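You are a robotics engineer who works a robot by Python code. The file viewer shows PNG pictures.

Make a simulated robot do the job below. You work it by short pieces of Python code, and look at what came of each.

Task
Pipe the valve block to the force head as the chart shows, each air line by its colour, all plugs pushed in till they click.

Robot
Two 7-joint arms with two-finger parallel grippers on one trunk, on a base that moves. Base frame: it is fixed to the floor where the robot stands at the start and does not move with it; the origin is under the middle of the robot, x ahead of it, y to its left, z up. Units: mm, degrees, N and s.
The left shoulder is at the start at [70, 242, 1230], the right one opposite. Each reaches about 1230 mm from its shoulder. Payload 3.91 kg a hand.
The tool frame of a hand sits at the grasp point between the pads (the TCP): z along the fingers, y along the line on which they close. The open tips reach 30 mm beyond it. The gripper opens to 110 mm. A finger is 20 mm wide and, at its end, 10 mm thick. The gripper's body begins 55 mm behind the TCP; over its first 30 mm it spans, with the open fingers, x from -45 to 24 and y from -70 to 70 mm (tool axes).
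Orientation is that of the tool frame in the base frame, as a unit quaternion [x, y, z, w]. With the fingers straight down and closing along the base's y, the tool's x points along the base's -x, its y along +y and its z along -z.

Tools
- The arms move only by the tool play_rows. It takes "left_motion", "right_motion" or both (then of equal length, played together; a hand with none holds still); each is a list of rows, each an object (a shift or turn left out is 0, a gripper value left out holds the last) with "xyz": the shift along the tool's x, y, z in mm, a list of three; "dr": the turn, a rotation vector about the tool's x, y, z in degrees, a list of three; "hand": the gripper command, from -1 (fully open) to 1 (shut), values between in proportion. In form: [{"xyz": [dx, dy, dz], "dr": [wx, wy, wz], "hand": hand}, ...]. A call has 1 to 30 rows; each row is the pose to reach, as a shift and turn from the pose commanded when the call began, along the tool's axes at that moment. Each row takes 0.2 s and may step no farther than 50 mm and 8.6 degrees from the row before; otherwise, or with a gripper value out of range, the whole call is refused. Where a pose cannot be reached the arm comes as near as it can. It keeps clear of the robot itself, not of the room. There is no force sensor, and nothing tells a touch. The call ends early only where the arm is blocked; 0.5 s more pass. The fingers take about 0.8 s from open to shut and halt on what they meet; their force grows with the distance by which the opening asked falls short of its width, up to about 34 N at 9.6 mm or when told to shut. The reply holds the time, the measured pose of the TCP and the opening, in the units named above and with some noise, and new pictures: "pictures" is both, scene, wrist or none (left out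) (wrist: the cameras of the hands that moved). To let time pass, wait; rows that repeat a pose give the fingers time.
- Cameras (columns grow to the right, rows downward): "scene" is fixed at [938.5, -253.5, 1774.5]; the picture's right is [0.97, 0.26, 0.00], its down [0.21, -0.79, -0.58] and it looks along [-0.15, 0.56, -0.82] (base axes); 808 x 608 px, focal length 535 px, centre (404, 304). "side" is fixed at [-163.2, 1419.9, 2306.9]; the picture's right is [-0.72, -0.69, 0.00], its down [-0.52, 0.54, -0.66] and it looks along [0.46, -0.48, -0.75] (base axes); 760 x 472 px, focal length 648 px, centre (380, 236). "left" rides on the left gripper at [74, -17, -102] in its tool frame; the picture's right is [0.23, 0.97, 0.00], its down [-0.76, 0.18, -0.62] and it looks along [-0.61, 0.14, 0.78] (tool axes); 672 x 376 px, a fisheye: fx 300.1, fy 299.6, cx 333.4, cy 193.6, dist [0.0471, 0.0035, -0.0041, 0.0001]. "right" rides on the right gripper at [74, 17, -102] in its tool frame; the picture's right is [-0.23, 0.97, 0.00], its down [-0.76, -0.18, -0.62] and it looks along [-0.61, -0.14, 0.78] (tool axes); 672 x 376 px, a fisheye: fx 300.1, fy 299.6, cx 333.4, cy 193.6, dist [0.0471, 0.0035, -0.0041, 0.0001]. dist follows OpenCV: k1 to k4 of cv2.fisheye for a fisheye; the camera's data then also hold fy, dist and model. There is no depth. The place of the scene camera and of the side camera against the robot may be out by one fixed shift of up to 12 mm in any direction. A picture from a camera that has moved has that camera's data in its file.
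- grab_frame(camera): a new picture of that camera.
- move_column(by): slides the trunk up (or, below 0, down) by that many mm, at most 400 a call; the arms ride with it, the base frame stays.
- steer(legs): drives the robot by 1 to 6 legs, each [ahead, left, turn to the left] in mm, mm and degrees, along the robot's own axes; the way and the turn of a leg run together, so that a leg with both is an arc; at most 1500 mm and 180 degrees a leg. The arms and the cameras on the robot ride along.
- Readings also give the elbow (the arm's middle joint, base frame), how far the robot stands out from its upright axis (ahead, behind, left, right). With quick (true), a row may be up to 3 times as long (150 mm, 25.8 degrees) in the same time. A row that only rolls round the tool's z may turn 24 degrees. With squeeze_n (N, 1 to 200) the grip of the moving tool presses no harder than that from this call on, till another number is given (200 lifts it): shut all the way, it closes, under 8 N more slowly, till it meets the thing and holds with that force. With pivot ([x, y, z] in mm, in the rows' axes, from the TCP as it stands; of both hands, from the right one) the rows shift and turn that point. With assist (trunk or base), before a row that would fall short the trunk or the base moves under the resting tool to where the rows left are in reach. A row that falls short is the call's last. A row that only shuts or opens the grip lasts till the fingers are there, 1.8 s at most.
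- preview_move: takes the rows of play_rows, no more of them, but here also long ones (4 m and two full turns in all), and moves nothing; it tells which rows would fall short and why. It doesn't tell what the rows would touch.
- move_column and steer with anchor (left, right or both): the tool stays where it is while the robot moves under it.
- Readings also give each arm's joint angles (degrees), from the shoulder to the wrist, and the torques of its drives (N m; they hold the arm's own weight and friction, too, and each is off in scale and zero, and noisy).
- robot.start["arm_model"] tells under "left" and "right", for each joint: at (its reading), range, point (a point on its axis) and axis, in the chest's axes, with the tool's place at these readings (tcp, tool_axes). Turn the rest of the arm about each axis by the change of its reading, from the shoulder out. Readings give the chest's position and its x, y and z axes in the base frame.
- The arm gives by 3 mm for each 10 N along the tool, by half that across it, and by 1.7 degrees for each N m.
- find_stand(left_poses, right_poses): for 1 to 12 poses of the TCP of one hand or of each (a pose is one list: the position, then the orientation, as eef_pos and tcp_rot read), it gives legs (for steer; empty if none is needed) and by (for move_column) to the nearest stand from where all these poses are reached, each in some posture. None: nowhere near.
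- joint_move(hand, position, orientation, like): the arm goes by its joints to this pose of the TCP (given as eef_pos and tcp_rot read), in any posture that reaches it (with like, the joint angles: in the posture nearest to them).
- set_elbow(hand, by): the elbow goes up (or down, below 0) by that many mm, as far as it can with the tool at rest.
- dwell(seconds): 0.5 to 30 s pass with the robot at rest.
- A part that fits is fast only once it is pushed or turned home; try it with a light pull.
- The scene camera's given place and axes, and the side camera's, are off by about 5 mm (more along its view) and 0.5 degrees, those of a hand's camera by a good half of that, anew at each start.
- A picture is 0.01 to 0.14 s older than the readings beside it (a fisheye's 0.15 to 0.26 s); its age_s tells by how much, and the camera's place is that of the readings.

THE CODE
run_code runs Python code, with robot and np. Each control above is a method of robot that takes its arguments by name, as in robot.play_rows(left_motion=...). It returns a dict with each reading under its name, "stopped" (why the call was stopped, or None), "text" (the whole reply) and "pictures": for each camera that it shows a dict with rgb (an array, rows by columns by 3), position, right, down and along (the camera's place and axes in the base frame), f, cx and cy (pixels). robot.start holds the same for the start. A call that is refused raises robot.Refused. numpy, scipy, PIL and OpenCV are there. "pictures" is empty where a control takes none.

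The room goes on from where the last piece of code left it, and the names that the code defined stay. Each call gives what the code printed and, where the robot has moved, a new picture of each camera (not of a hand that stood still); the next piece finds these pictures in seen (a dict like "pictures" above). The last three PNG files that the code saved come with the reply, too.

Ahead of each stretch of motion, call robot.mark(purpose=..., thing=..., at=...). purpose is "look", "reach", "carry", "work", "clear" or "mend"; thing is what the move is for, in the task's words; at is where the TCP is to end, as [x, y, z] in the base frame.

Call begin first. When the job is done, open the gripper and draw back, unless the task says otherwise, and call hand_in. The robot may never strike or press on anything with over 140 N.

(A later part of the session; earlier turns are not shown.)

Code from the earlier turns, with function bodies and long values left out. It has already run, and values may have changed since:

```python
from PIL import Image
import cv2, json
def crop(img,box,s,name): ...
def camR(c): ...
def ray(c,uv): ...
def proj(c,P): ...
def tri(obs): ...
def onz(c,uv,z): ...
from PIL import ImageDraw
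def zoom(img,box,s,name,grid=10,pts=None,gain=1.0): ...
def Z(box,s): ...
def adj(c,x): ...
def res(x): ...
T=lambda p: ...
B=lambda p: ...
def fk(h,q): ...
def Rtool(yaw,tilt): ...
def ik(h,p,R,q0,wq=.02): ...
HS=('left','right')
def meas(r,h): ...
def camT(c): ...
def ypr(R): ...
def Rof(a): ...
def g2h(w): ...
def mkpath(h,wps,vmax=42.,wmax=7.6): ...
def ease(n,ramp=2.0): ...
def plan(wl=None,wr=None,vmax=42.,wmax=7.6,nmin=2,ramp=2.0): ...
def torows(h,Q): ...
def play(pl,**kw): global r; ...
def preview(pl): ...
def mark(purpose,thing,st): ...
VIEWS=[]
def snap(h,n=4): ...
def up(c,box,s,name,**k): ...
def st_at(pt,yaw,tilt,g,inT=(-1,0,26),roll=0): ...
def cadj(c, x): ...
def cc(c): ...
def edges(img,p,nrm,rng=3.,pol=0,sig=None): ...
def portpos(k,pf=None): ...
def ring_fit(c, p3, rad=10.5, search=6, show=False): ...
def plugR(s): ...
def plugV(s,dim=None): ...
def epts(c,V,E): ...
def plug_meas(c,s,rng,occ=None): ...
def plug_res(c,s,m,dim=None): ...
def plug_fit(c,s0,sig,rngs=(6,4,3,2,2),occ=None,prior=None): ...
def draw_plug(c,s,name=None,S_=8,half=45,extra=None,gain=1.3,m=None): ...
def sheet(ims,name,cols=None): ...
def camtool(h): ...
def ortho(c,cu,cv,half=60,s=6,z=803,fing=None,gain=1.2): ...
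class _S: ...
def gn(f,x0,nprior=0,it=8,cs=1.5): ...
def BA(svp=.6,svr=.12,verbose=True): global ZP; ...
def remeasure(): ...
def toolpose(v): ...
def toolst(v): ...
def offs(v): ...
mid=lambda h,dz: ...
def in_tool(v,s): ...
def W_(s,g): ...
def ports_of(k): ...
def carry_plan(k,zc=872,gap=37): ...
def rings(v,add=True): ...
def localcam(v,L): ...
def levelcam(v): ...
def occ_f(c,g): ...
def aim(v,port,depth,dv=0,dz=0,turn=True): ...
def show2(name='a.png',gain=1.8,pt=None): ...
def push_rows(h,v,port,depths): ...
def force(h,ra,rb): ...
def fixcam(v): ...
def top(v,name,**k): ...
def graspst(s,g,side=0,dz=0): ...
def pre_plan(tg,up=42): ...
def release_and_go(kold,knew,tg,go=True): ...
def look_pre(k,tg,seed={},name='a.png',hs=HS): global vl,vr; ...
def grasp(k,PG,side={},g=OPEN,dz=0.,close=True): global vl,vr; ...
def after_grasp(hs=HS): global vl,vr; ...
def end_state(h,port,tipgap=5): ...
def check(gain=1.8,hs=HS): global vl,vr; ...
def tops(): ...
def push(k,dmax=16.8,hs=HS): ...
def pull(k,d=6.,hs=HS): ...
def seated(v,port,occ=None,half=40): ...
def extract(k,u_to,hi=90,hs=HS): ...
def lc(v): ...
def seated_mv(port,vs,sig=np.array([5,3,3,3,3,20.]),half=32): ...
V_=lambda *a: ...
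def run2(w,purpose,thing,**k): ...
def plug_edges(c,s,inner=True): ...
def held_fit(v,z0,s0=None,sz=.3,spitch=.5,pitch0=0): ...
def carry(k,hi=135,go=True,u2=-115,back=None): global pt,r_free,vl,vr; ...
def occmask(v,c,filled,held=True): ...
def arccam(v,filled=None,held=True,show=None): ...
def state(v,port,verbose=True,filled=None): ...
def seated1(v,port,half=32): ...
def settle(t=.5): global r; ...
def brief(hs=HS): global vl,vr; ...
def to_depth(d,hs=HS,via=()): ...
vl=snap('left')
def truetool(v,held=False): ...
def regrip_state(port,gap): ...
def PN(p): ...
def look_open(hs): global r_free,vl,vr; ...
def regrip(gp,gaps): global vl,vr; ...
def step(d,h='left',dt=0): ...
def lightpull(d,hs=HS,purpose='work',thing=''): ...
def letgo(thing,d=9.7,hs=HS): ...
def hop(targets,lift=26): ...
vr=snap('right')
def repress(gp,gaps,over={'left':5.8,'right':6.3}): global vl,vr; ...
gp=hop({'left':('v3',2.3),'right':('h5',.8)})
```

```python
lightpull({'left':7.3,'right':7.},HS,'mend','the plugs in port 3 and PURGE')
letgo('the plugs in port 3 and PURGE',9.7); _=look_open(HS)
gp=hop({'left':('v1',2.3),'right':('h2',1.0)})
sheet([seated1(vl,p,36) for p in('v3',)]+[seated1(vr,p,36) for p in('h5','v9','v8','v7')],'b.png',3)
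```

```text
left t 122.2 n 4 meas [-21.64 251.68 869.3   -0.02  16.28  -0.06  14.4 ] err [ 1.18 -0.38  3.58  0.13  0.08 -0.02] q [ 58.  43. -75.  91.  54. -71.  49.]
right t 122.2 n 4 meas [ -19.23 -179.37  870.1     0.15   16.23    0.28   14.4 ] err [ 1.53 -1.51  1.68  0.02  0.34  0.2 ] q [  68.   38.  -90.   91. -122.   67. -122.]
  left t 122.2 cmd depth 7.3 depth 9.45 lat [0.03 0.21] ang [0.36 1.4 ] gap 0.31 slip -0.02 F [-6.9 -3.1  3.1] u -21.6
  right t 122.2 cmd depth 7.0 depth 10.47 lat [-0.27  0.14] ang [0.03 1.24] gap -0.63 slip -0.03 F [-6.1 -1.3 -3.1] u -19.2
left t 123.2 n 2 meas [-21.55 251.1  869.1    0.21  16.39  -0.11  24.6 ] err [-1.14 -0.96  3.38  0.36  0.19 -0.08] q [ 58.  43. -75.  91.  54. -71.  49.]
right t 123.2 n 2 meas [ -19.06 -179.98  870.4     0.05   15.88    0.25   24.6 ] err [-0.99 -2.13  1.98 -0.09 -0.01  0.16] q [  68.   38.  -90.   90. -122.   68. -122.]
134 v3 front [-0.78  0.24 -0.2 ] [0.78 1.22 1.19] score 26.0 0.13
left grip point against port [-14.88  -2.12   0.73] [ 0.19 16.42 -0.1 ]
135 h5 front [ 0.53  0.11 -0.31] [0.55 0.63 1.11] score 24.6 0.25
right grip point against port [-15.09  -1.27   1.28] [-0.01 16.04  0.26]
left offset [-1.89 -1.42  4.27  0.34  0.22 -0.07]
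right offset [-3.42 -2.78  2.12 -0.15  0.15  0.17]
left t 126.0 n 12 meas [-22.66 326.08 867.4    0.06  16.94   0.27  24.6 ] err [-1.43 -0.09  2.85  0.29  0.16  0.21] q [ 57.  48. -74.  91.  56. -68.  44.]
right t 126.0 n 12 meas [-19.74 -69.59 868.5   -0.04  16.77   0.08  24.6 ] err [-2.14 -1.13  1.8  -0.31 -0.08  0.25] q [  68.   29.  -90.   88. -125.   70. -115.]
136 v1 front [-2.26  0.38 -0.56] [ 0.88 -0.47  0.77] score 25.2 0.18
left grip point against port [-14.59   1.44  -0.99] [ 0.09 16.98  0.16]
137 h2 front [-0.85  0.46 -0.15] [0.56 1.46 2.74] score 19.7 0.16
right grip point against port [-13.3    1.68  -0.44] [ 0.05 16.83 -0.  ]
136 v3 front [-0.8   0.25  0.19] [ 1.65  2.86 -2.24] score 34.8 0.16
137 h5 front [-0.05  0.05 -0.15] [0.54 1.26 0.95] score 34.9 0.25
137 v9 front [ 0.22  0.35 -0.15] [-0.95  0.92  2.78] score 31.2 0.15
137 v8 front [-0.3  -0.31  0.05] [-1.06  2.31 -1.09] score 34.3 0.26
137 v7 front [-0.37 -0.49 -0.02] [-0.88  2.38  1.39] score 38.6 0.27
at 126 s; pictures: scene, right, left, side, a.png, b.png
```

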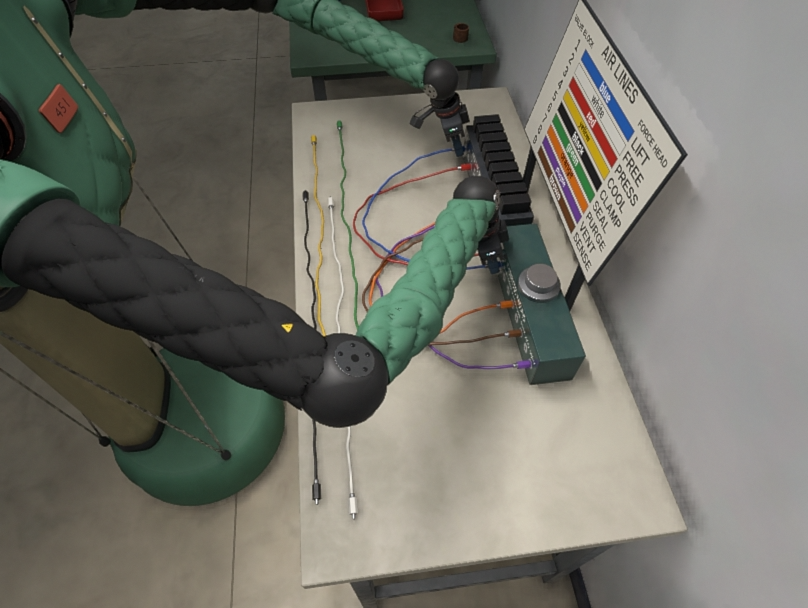

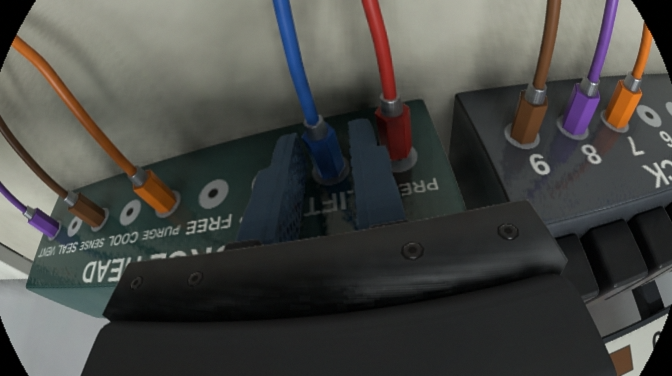

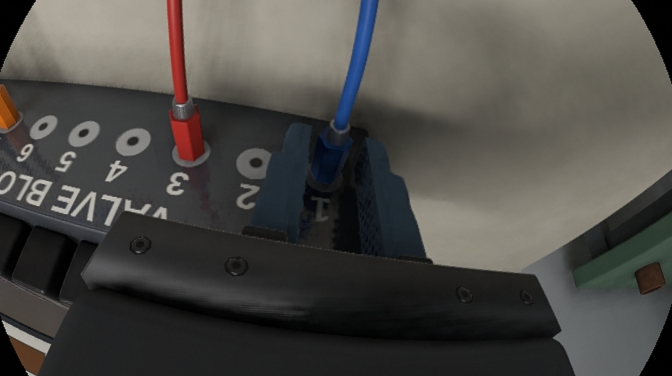

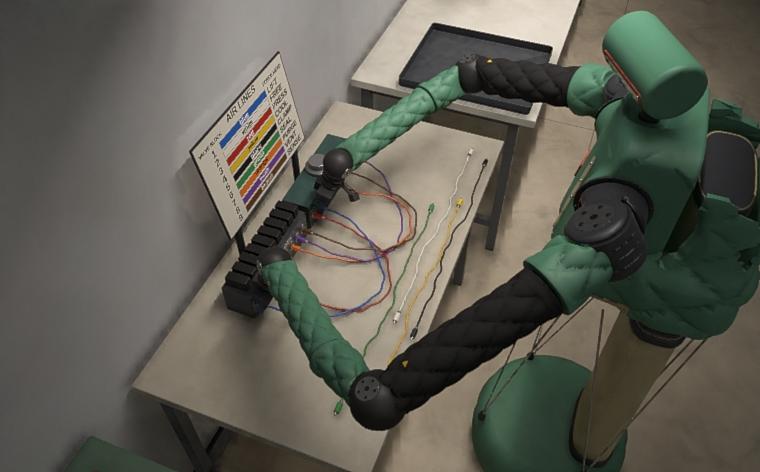

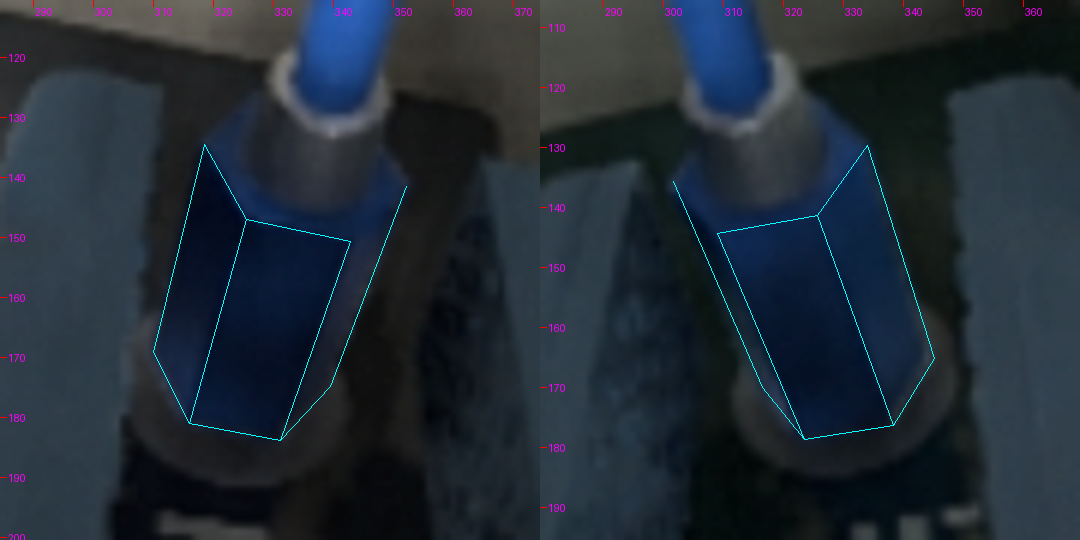

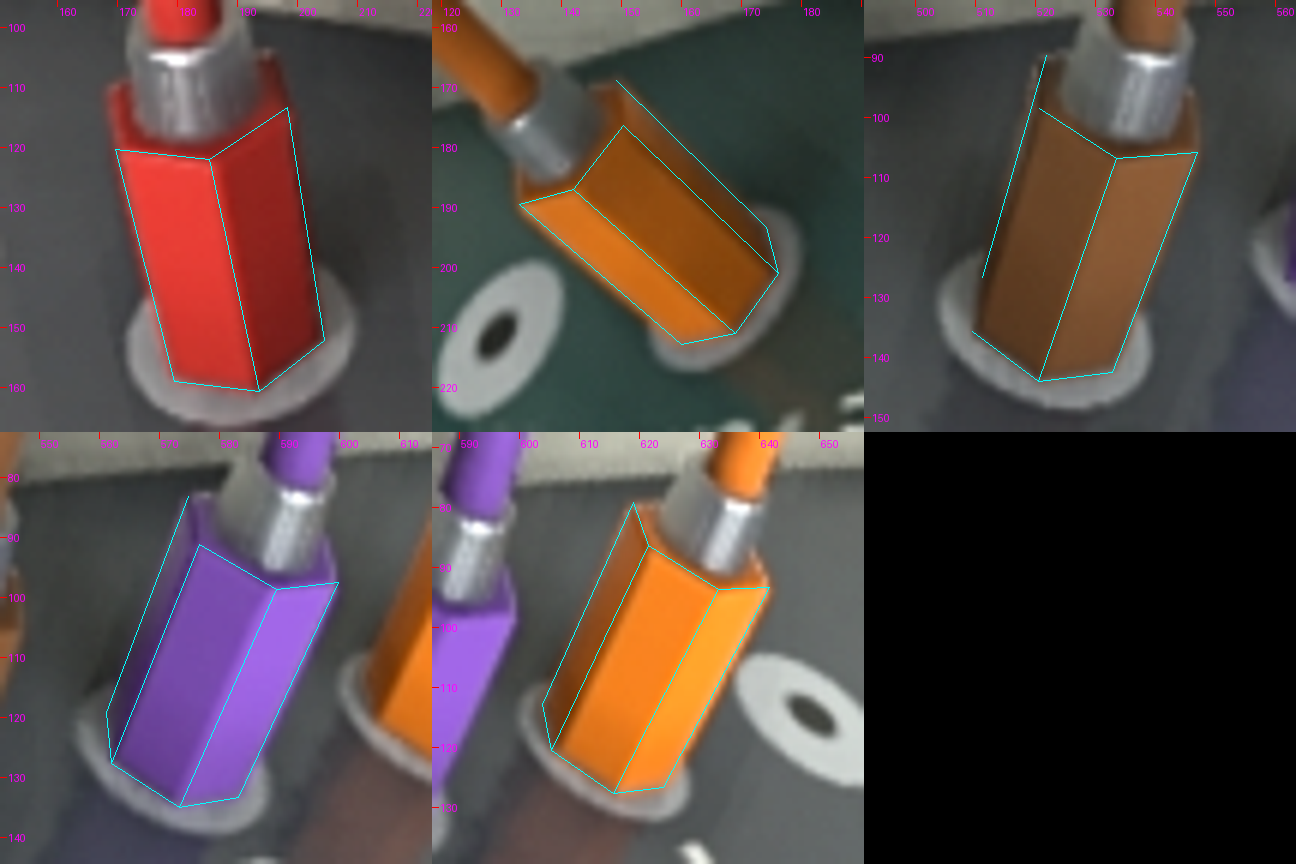

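```python
repress(gp,{'left':2.4,'right':1.0},over={'left':7.0,'right':6.6})
```

```text
left t 128.1 n 8 meas [-19.62 325.59 869.3    0.03  15.51   0.21  14.5 ] err [-6.68  0.85  4.35  0.25 -0.27  0.14] q [ 58.  47. -74.  89.  58. -70.  43.]
right t 128.1 n 8 meas [-17.78 -70.62 869.2    0.07  15.22  -0.09  14.3 ] err [-6.78 -0.47  2.66 -0.2  -0.63  0.08] q [  68.   29.  -90.   86. -122.   71. -117.]
  left t 128.1 cmd depth 17.0 depth 10.58 lat [0.11 0.06] ang [0.34 0.35] gap -0.64 slip -0.12 F [22.3  1.2 -3.6] u -19.6
  right t 128.1 cmd depth 16.6 depth 10.49 lat [-0.2   0.02] ang [-0.11  0.23] gap -0.51 slip -0.06 F [18.6 -1.4 -1.5] u -17.8
at 128 s; pictures: scene, right, left, side, c.png
```

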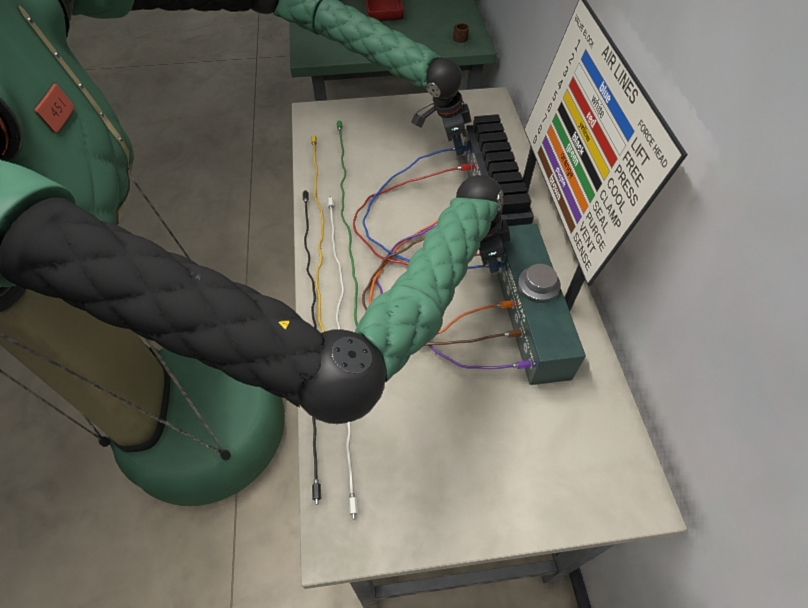

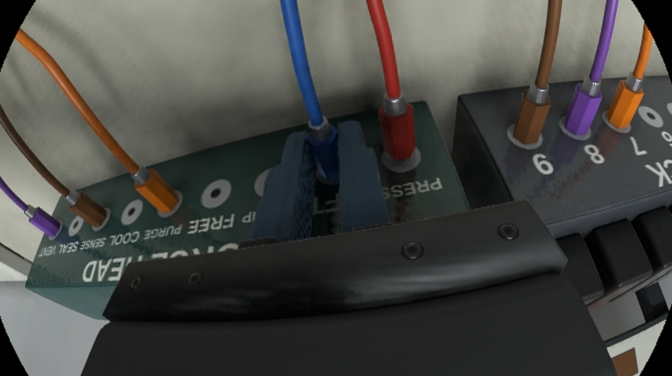

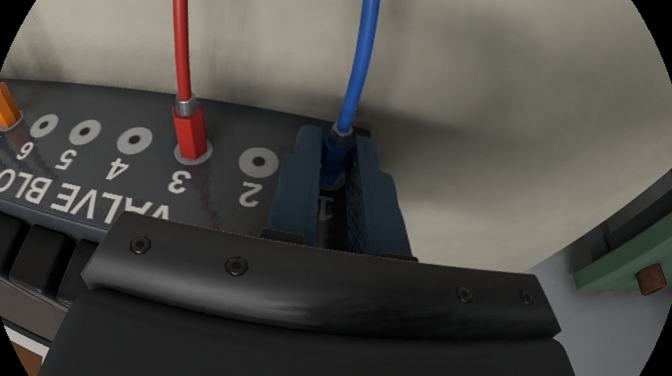

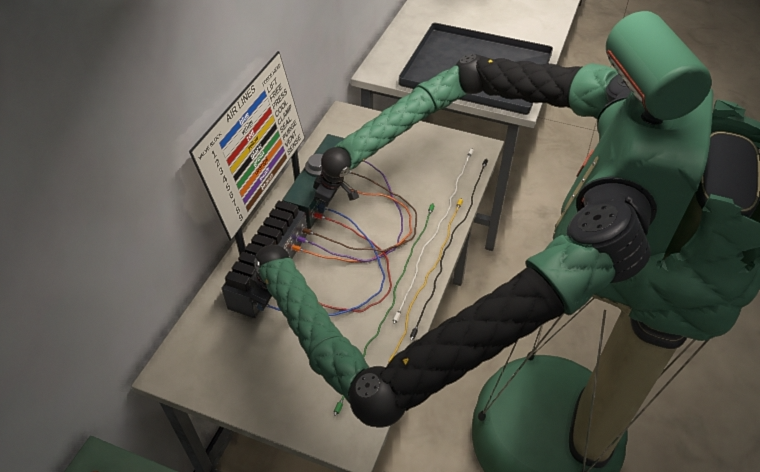

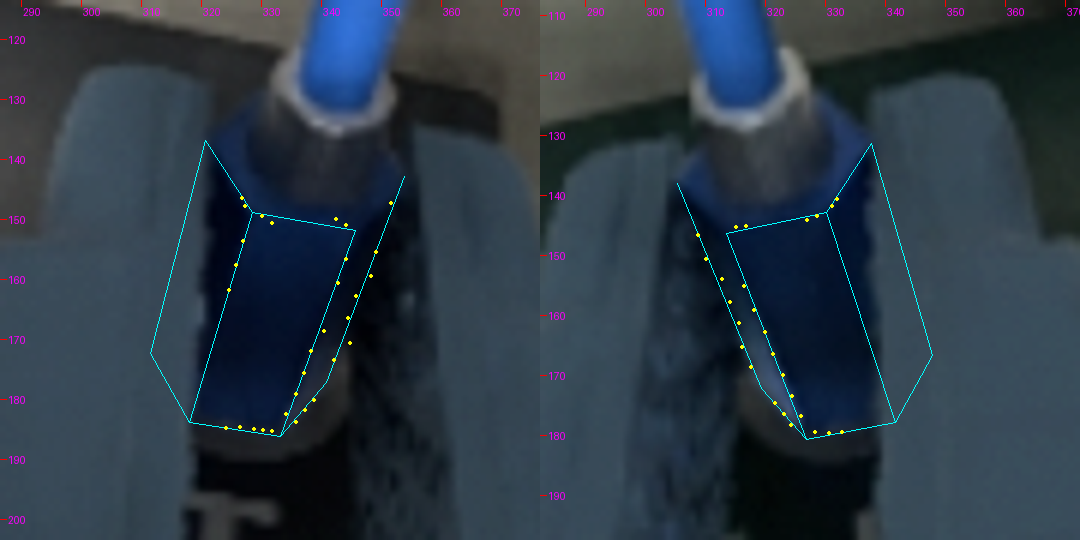

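```python
lightpull({'left':7.6,'right':7.4},HS,'mend','the blue plugs')
```

```text
left t 129.0 n 4 meas [-20.07 325.55 868.8    0.06  16.43   0.14  14.5 ] err [2.27 0.82 3.85 0.28 0.66 0.07] q [ 57.  48. -74.  90.  56. -69.  44.]
right t 129.0 n 4 meas [-18.26 -70.74 868.7    0.2   16.05  -0.04  14.3 ] err [ 1.93 -0.6   2.16 -0.07  0.21  0.13] q [  68.   29.  -90.   88. -124.   71. -116.]
  left t 129.0 cmd depth 7.6 depth 10.47 lat [0.16 0.29] ang [0.4  1.32] gap -0.79 slip 0.3 F [-7.8 -2.6 -0.7] u -20.1
  right t 129.0 cmd depth 7.4 depth 10.45 lat [-0.2   0.11] ang [-0.05  1.08] gap -0.57 slip -0.02 F [-5.1 -3.4  0.5] u -18.3
at 129 s; pictures: scene, side
```

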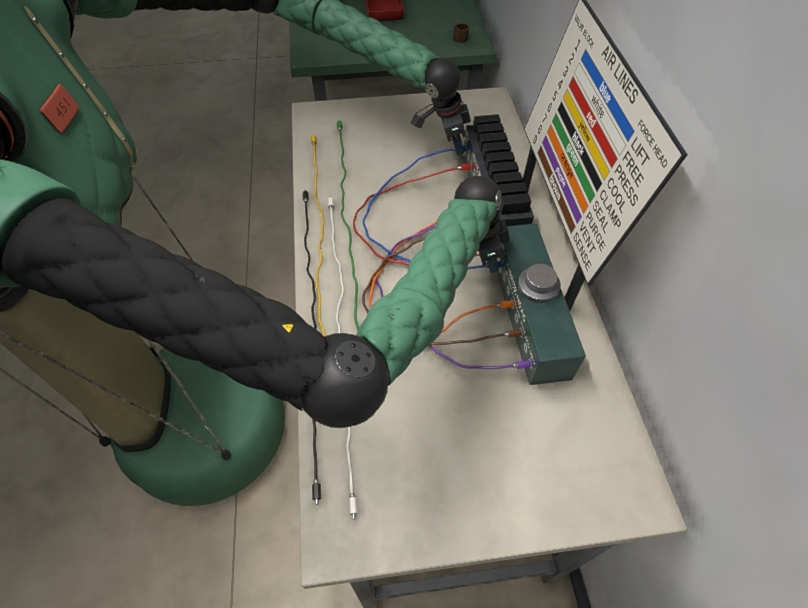

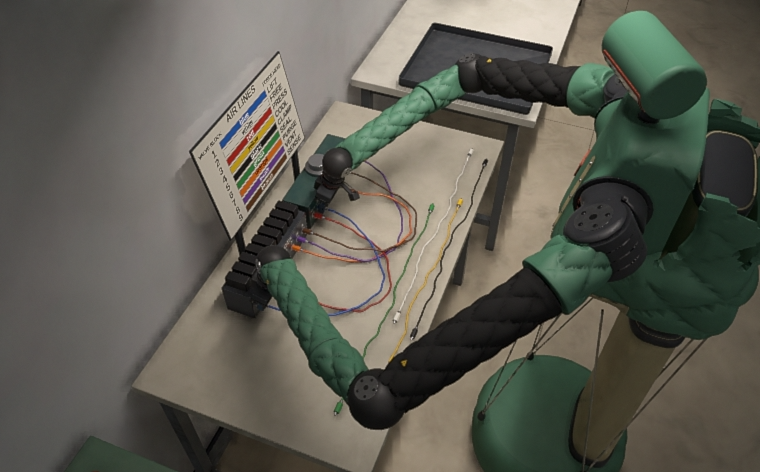

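```python
letgo('the blue plugs',9.9); gp=look_open(HS)
```

```text
left t 129.9 n 2 meas [-20.35 323.29 866.5   -0.3   15.96   0.16  24.7 ] err [-0.31 -1.44  1.55 -0.08  0.18  0.1 ] q [ 57.  48. -74.  90.  57. -69.  43.]
right t 129.9 n 2 meas [-18.5  -71.83 869.7    0.3   15.57  -0.08  24.4 ] err [-0.8  -1.69  3.16  0.03 -0.28  0.09] q [  68.   29.  -90.   87. -123.   71. -116.]
144 v1 front [ 0.63  0.13 -0.62] [-0.26 -0.5   0.99] score 24.7 0.17
left grip point against port [-13.98  -0.86  -1.55] [-0.29 15.98  0.14]
145 h2 front [-0.17 -0.39 -0.53] [-0.41 -0.22 -0.88] score 22.1 0.22
right grip point against port [-14.38  -0.79  -0.85] [ 0.2  15.66 -0.02]
at 130 s; pictures: scene, right, left, side, a.png
```

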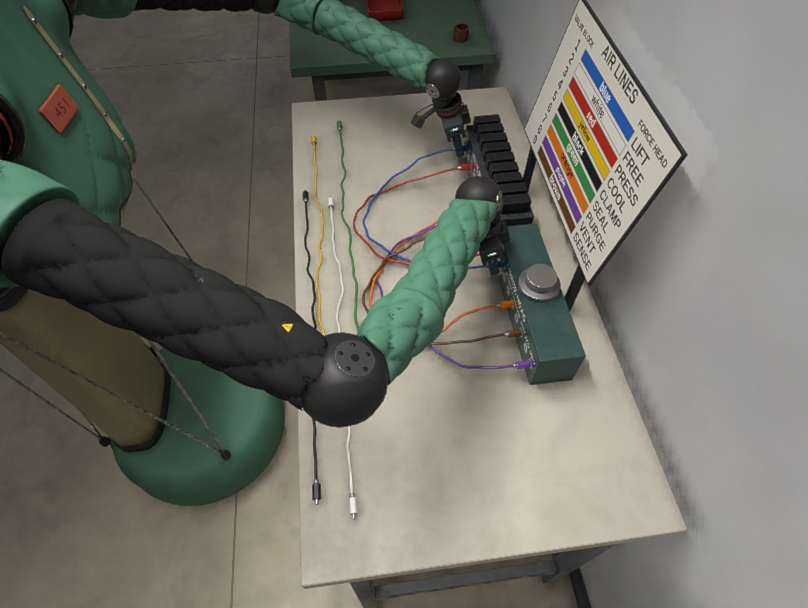

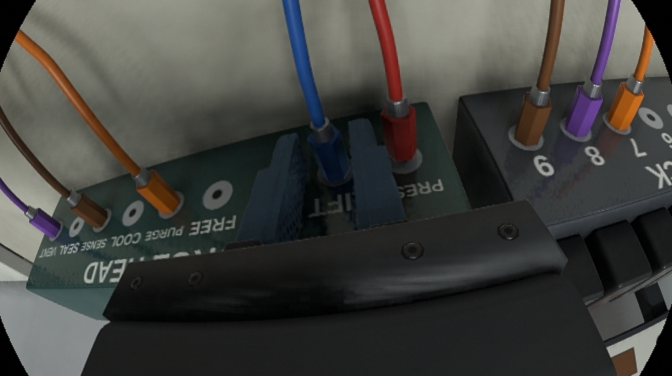

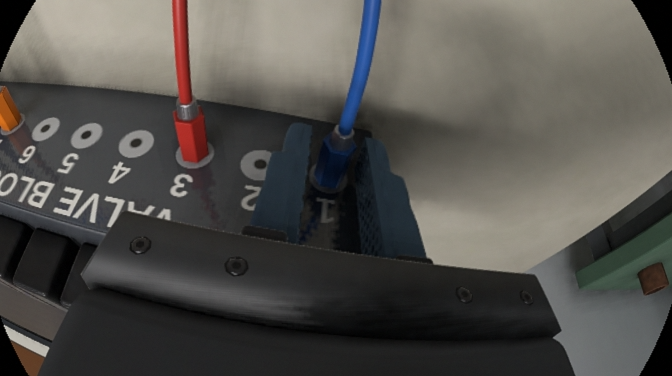

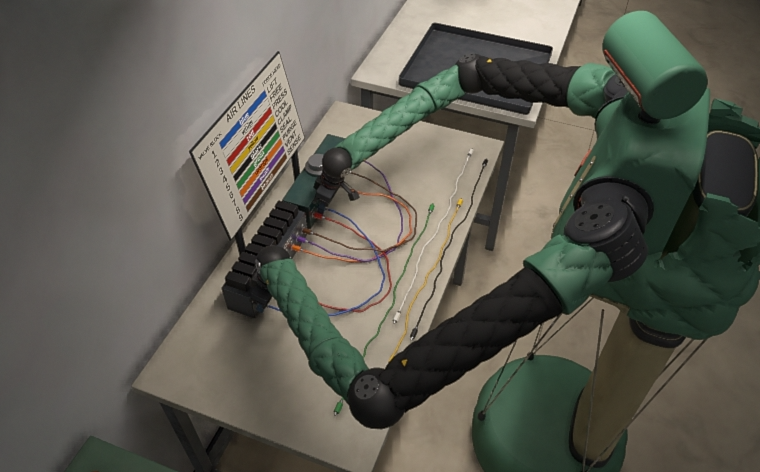

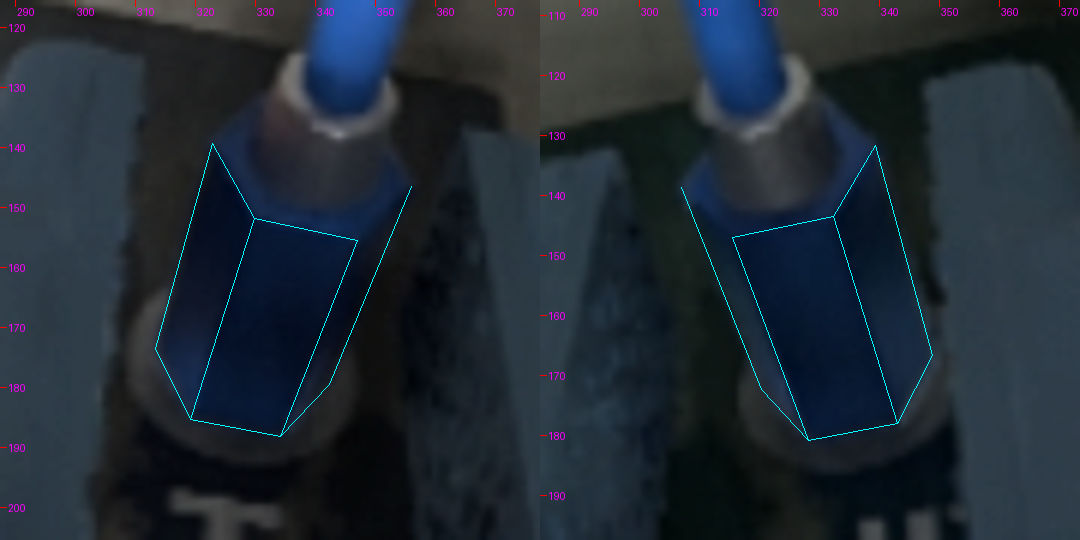

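```python
print(portpos('v3'),portpos('h1'))
sheet([seated1(vl,'v3',36),seated1(vr,'h1',36),seated1(vr,'v9',36)],'a.png')
```

```text
[  2.68 252.78 845.27] [  3.26 -35.22 845.27]
144 v3 front [-0.76  0.17  0.18] [ 1.1   2.94 -3.17] score 34.8 0.15
145 h1 front [-5.59 -0.06 -0.11] [0.84 1.79 1.43] score 28.0 0.14
145 v9 front [ 0.21  0.27 -0.09] [-0.83  1.23  2.17] score 29.8 0.16
at 130 s; pictures: a.png
```

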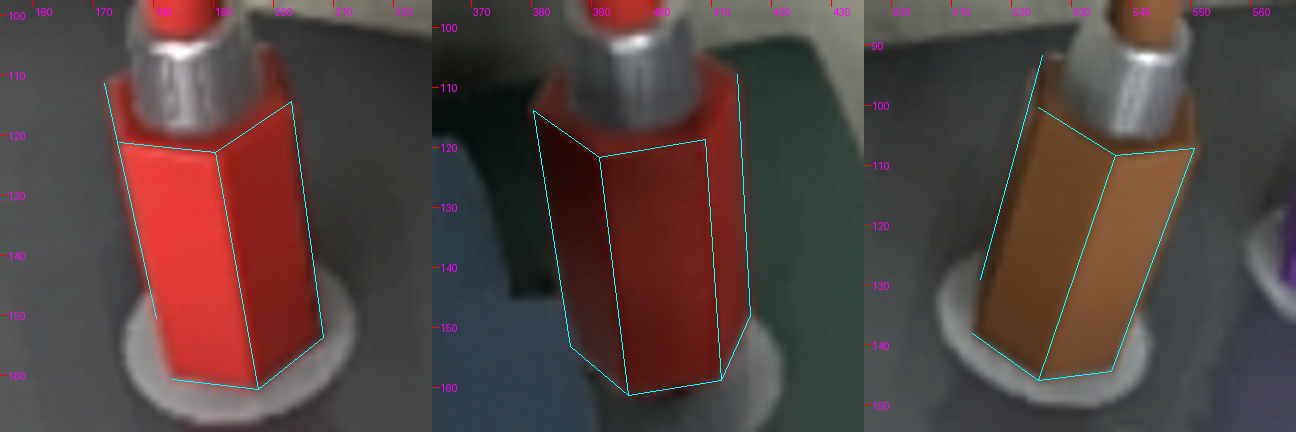

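```python
gp=hop({'left':('v3',.8),'right':('h1',5.5)})
```

```text
left offset [-1.32 -0.86  3.55 -0.07  0.2   0.07]
right offset [-3.13 -1.92  2.03 -0.07 -0.19  0.15]
left t 132.3 n 12 meas [-20.18 253.13 867.6    0.23  16.87  -0.09  24.7 ] err [-0.02 -0.48  2.33  0.04  0.07 -0.02] q [ 58.  43. -75.  91.  54. -71.  50.]
right t 132.3 n 12 meas [-25.75 -35.64 868.9    0.07  17.16   0.23  24.4 ] err [-3.29 -2.32  2.11 -0.11 -0.02  0.38] q [  68.   27.  -91.   87. -125.   71. -113.]
146 v3 front [-0.97  0.32 -0.28] [1.1  0.92 0.19] score 24.8 0.12
left grip point against port [-12.85   0.71  -0.52] [ 0.29 16.91 -0.1 ]
147 h1 front [-5.77 -0.22 -0.33] [0.2  0.71 0.  ] score 19.7 0.28
right grip point against port [-18.18   0.24   0.12] [ 0.16 17.14  0.07]
at 132 s; pictures: scene, right, left, side, a.png
```

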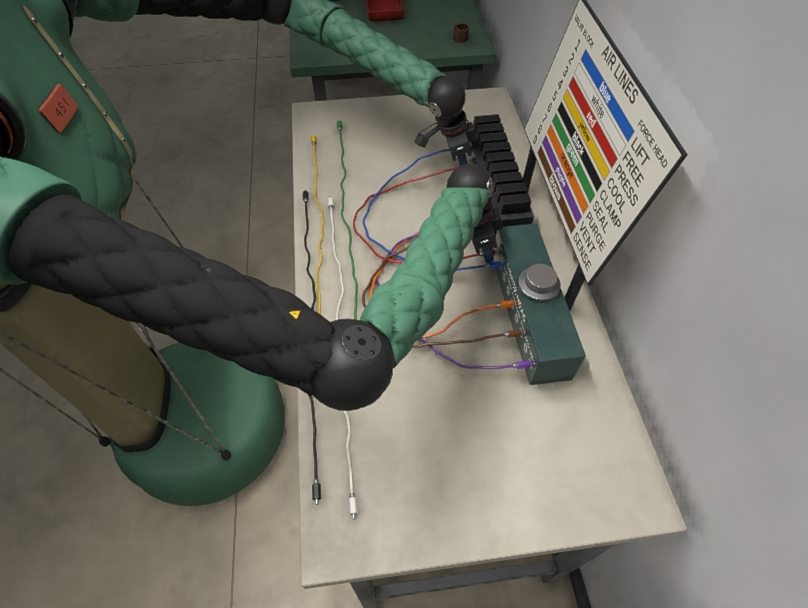

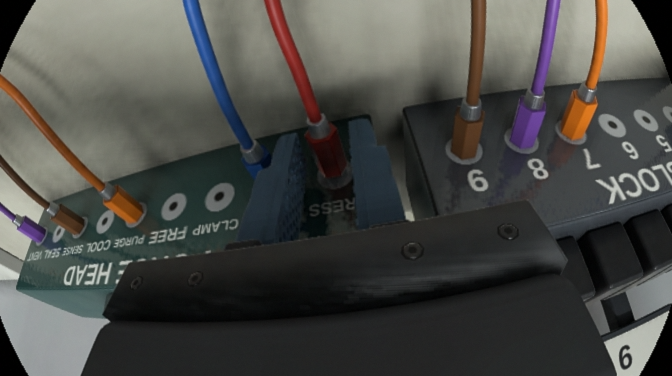

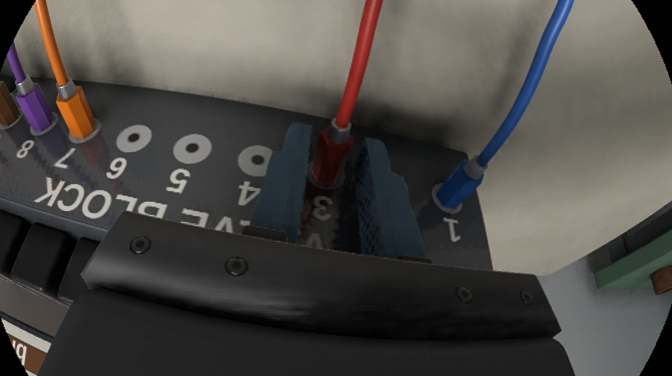

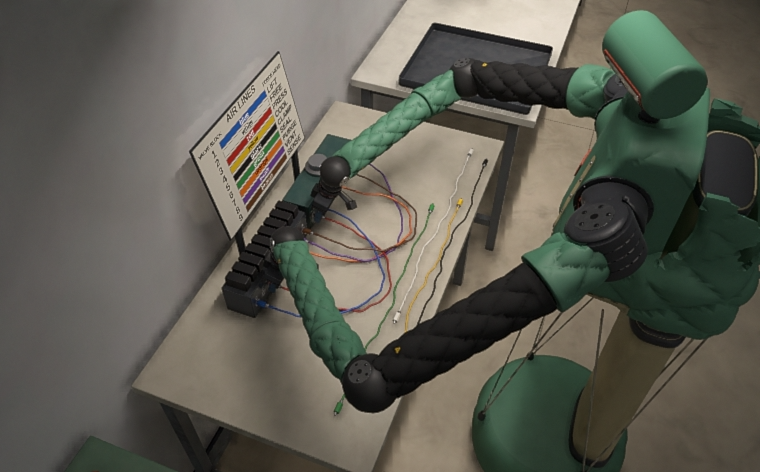

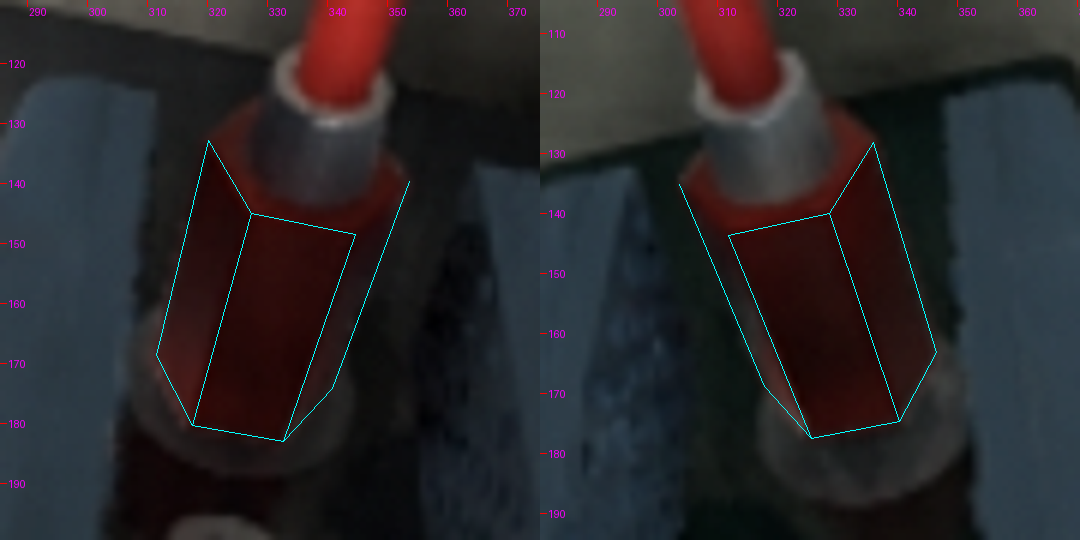

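```python
repress(gp,{'left':1.1,'right':5.8},over={'left':7.4,'right':7.4})
```

```text
left t 134.3 n 8 meas [-20.69 251.61 868.7    0.37  14.7    0.21  14.6 ] err [-7.49 -1.29  3.51  0.18 -1.1   0.28] q [ 58.  42. -75.  89.  56. -73.  48.]
right t 134.3 n 8 meas [-19.24 -34.54 870.1    0.21  14.95  -0.29  14.4 ] err [-9.06 -0.98  4.03  0.03 -1.24 -0.14] q [  69.   26.  -90.   84. -123.   72. -116.]
  left t 134.3 cmd depth 17.4 depth 9.92 lat [ 0.26 -0.25] ang [ 0.55 -0.33] gap 0.35 slip -0.06 F [29.2 -5.6 -3.3] u -20.7
  right t 134.3 cmd depth 17.4 depth 9.4 lat [-0.18 -0.01] ang [-0.2   0.16] gap 0.61 slip -0.01 F [25.2  1.9 -3.4] u -19.2
at 134 s; pictures: scene, right, left, side, c.png
```

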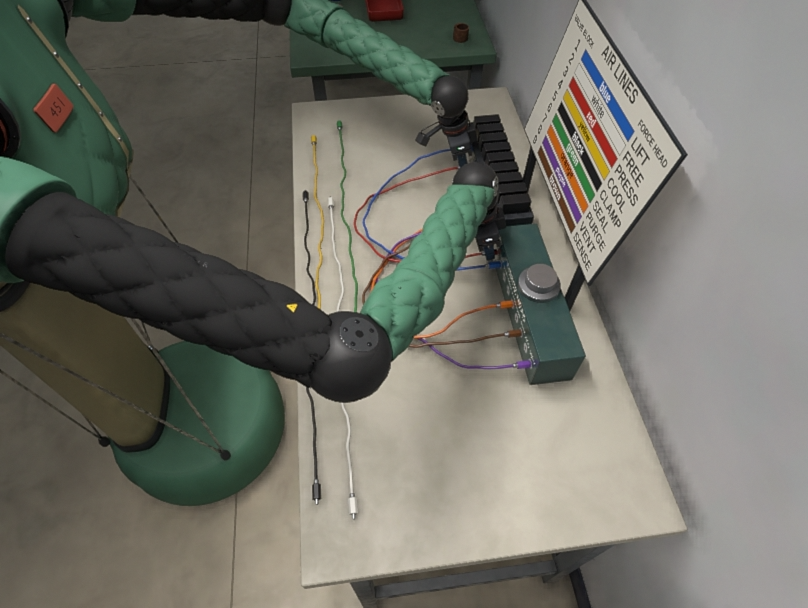

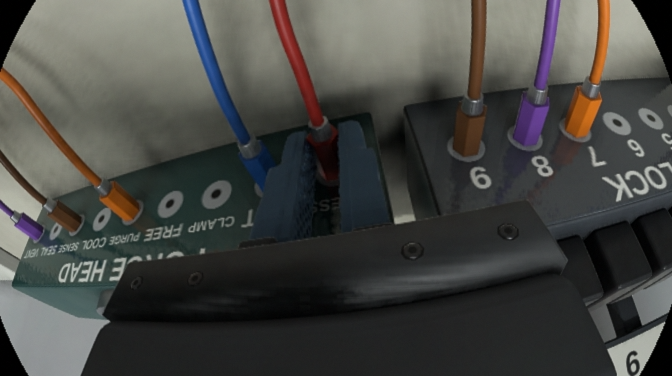

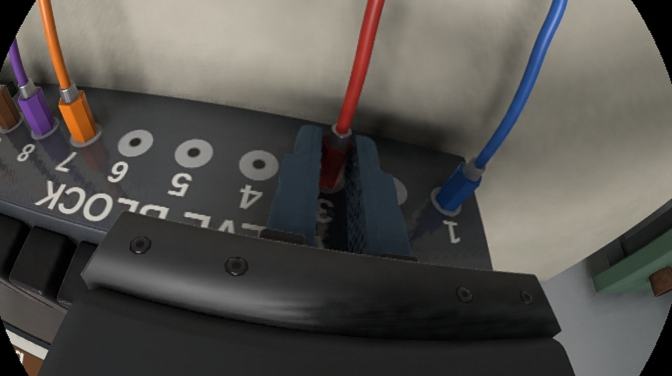

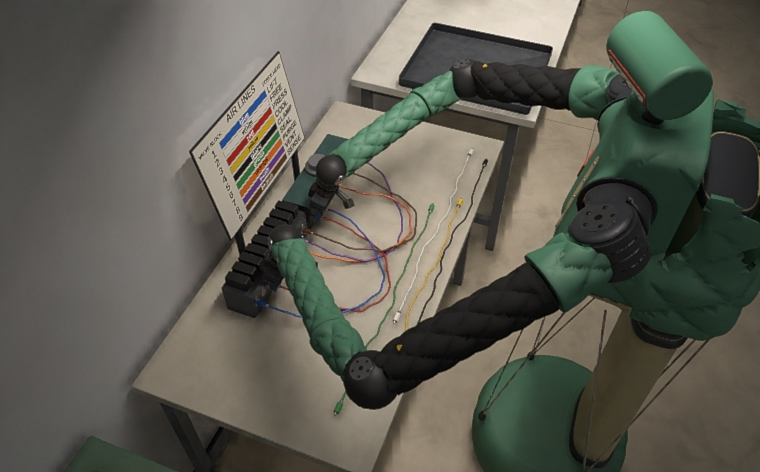

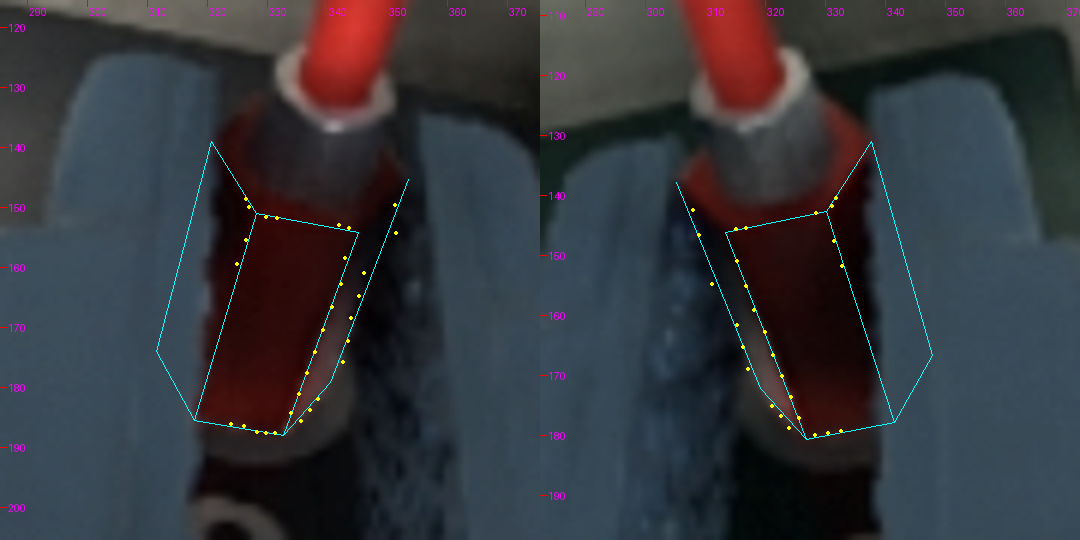

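```python
for v in VIEWS[-16:]:
    print(v['id'],v['hand'],v.get('cmd',np.zeros(7)).round(1),v.get('grip'))
def facepatch(v,port,half=15,s=14,gain=2.5):
    c=lc(v); g=(np.arange(2*half*s)+.5)/s-half
    V,Z=np.meshgrid(-g,-g); P=portpos(port)+np.c_[0*V.ravel(),V.ravel(),Z.ravel()]
    q=proj(c,P).astype(np.float32).reshape(*V.shape,2)
    im=cv2.remap(v['rgb'],q[...,0],q[...,1],cv2.INTER_CUBIC)
    im=Image.fromarray((255*np.clip(im/255*gain,0,1)**.8).astype(np.uint8)); d=ImageDraw.Draw(im)
    for z in range(-half,half+1): d.line([0,(half-z)*s,6 if z%5 else 14,(half-z)*s],fill=(255,255,0))
    R_=10.3*s; d.ellipse([half*s-R_,half*s-R_,half*s+R_,half*s+R_],outline=(0,255,255)); d.text((20,2),f"{v['id']} {port}",fill=(255,255,0))
    return im
import cv2
```

```text
136 left [-21.2 326.2 864.6  -0.2  16.8   0.1  25. ] 24.6
137 right [-17.6 -68.5 866.7   0.3  16.8  -0.2  25. ] 24.6
138 left [-12.9 324.7 864.9  -0.2  15.8   0.1   0. ] 14.5
139 right [-11.  -70.1 866.5   0.3  15.8  -0.2   0. ] 14.3
140 left [-12.9 324.7 864.9  -0.2  15.8   0.1   0. ] 14.5
141 right [-11.  -70.1 866.5   0.3  15.8  -0.2   0. ] 14.3
142 left [-22.3 324.7 864.9  -0.2  15.8   0.1   0. ] 14.5
143 right [-20.2 -70.1 866.5   0.3  15.8  -0.2   0. ] 14.3
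144 left [-20.  324.7 864.9  -0.2  15.8   0.1  25. ] 24.7
145 right [-17.7 -70.1 866.5   0.3  15.8  -0.2  25. ] 24.4
146 left [-20.2 253.6 865.3   0.2  16.8  -0.1  25. ] 24.7
147 right [-22.5 -33.3 866.8   0.2  17.2  -0.1  25. ] 24.4
148 left [-13.2 252.9 865.2   0.2  15.8  -0.1   0. ] 14.6
149 right [-10.2 -33.6 866.1   0.2  16.2  -0.1   0. ] 14.4
150 left [-13.2 252.9 865.2   0.2  15.8  -0.1   0. ] 14.6
151 right [-10.2 -33.6 866.1   0.2  16.2  -0.1   0. ] 14.4
at 134 s; pictures: none, as the robot has not moved
```

```python
sheet([facepatch(VIEWS[i],p) for i,p in ((140,'v1'),(150,'v3'),(141,'h2'),(151,'h1'),(144,'v1'),(146,'v3'),(145,'h2'),(137,'h2'))],'a.png',4)
```

```text
at 134 s; pictures: a.png
```

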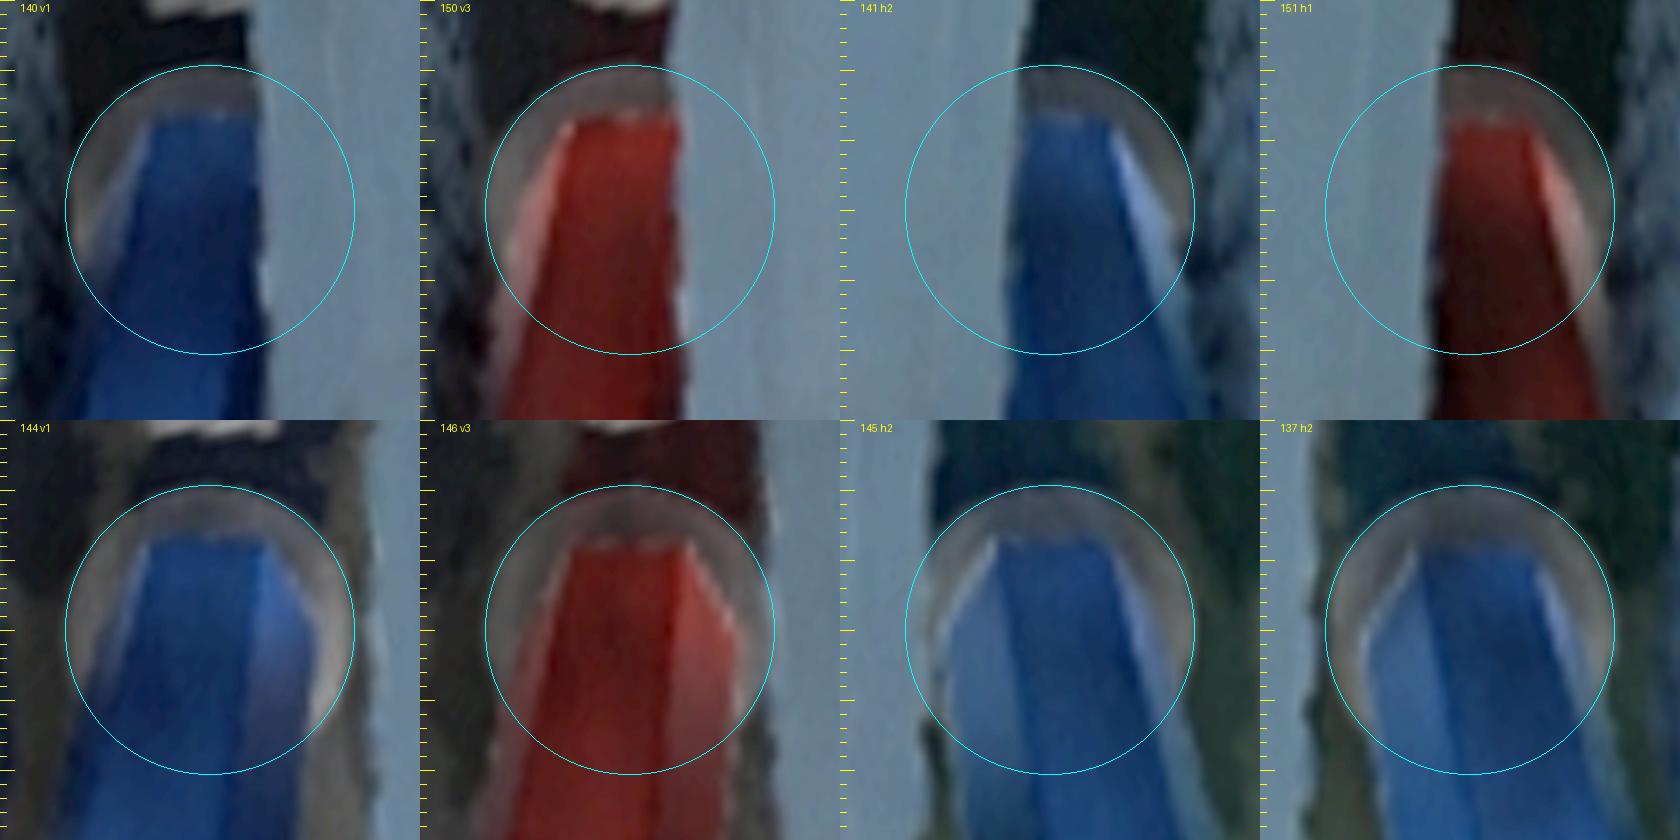

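```python
lightpull({'left':7.6,'right':7.6},HS,'mend','the red plugs')
sheet([facepatch(v,p) for v,p in ((VIEWS[150],'v3'),(vl,'v3'),(VIEWS[151],'h1'),(vr,'h1'))],'a.png',4)
```

```text
left t 135.2 n 4 meas [-23.   252.57 868.2    0.31  15.83  -0.01  14.6 ] err [ 0.   -0.34  3.01  0.12  0.03  0.06] q [ 58.  43. -75.  91.  54. -72.  49.]
right t 135.2 n 4 meas [-19.85 -34.72 869.6    0.08  16.06  -0.03  14.4 ] err [ 0.13 -1.16  3.53 -0.1  -0.13  0.12] q [  69.   26.  -91.   86. -124.   71. -114.]
  left t 135.2 cmd depth 7.6 depth 9.85 lat [ 0.32 -0.13] ang [0.58 0.87] gap 0.3 slip -0.04 F [-3.  -2.3  0.9] u -23.0
  right t 135.2 cmd depth 7.6 depth 9.32 lat [-0.21  0.14] ang [-0.17  1.22] gap 0.52 slip 0.06 F [ 0.1 -2.5 -2. ] u -19.9
at 135 s; pictures: scene, side, a.png
```

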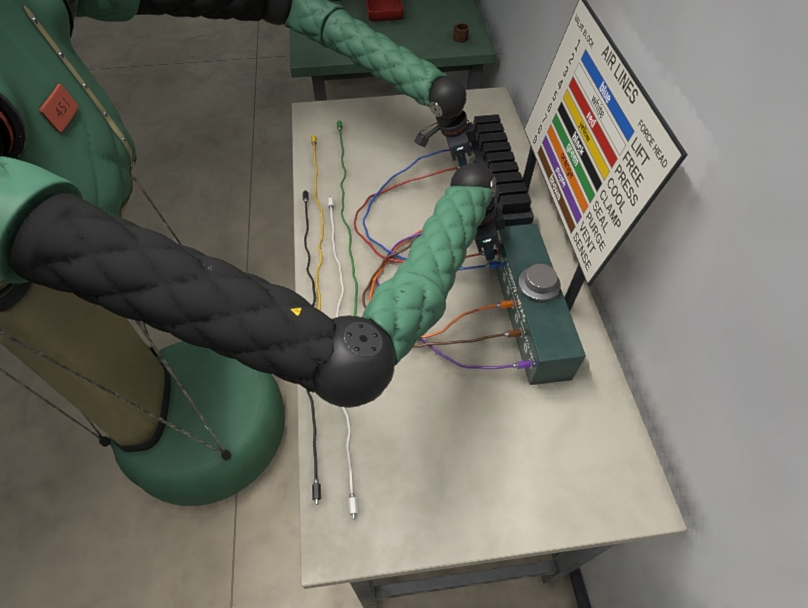

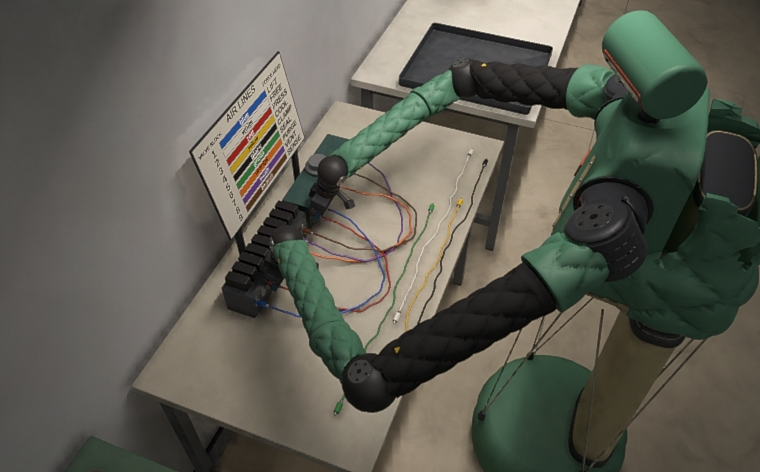

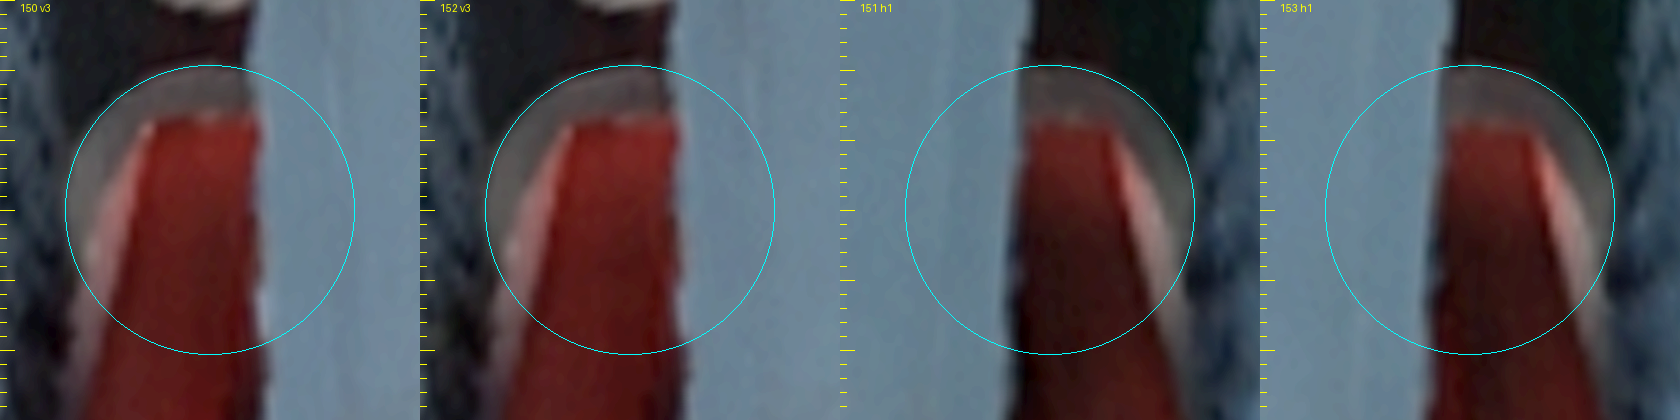

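```python
letgo('the red plugs',9.0); gp=look_open(HS)
sheet([facepatch(v,p) for v,p in ((VIEWS[144],'v1'),(vl,'v3'),(VIEWS[145],'h2'),(vr,'h1'))],'c.png',4); tops()
```

```text
left t 135.9 n 2 meas [-23.18 251.34 869.2    0.32  16.05  -0.06  24.4 ] err [-1.58 -1.56  4.01  0.13  0.25  0.01] q [ 58.  43. -75.  91.  54. -72.  49.]
right t 135.9 n 2 meas [-21.93 -35.81 868.3   -0.25  16.4   -0.05  24.8 ] err [-3.35 -2.25  2.23 -0.44  0.21  0.1 ] q [  69.   26.  -91.   86. -124.   72. -114.]
154 v3 front [-0.3   0.24 -0.31] [0.54 0.73 0.41] score 22.1 0.26
left grip point against port [-15.97  -1.15  -0.73] [ 0.37 15.92 -0.02]
155 h1 front [-0.63 -0.27 -0.26] [-0.25  1.04 -0.69] score 26.1 0.18
right grip point against port [-15.27   0.12  -1.27] [-0.14 16.29 -0.06]
at 136 s; pictures: scene, right, left, side, a.png, c.png, b.png
```

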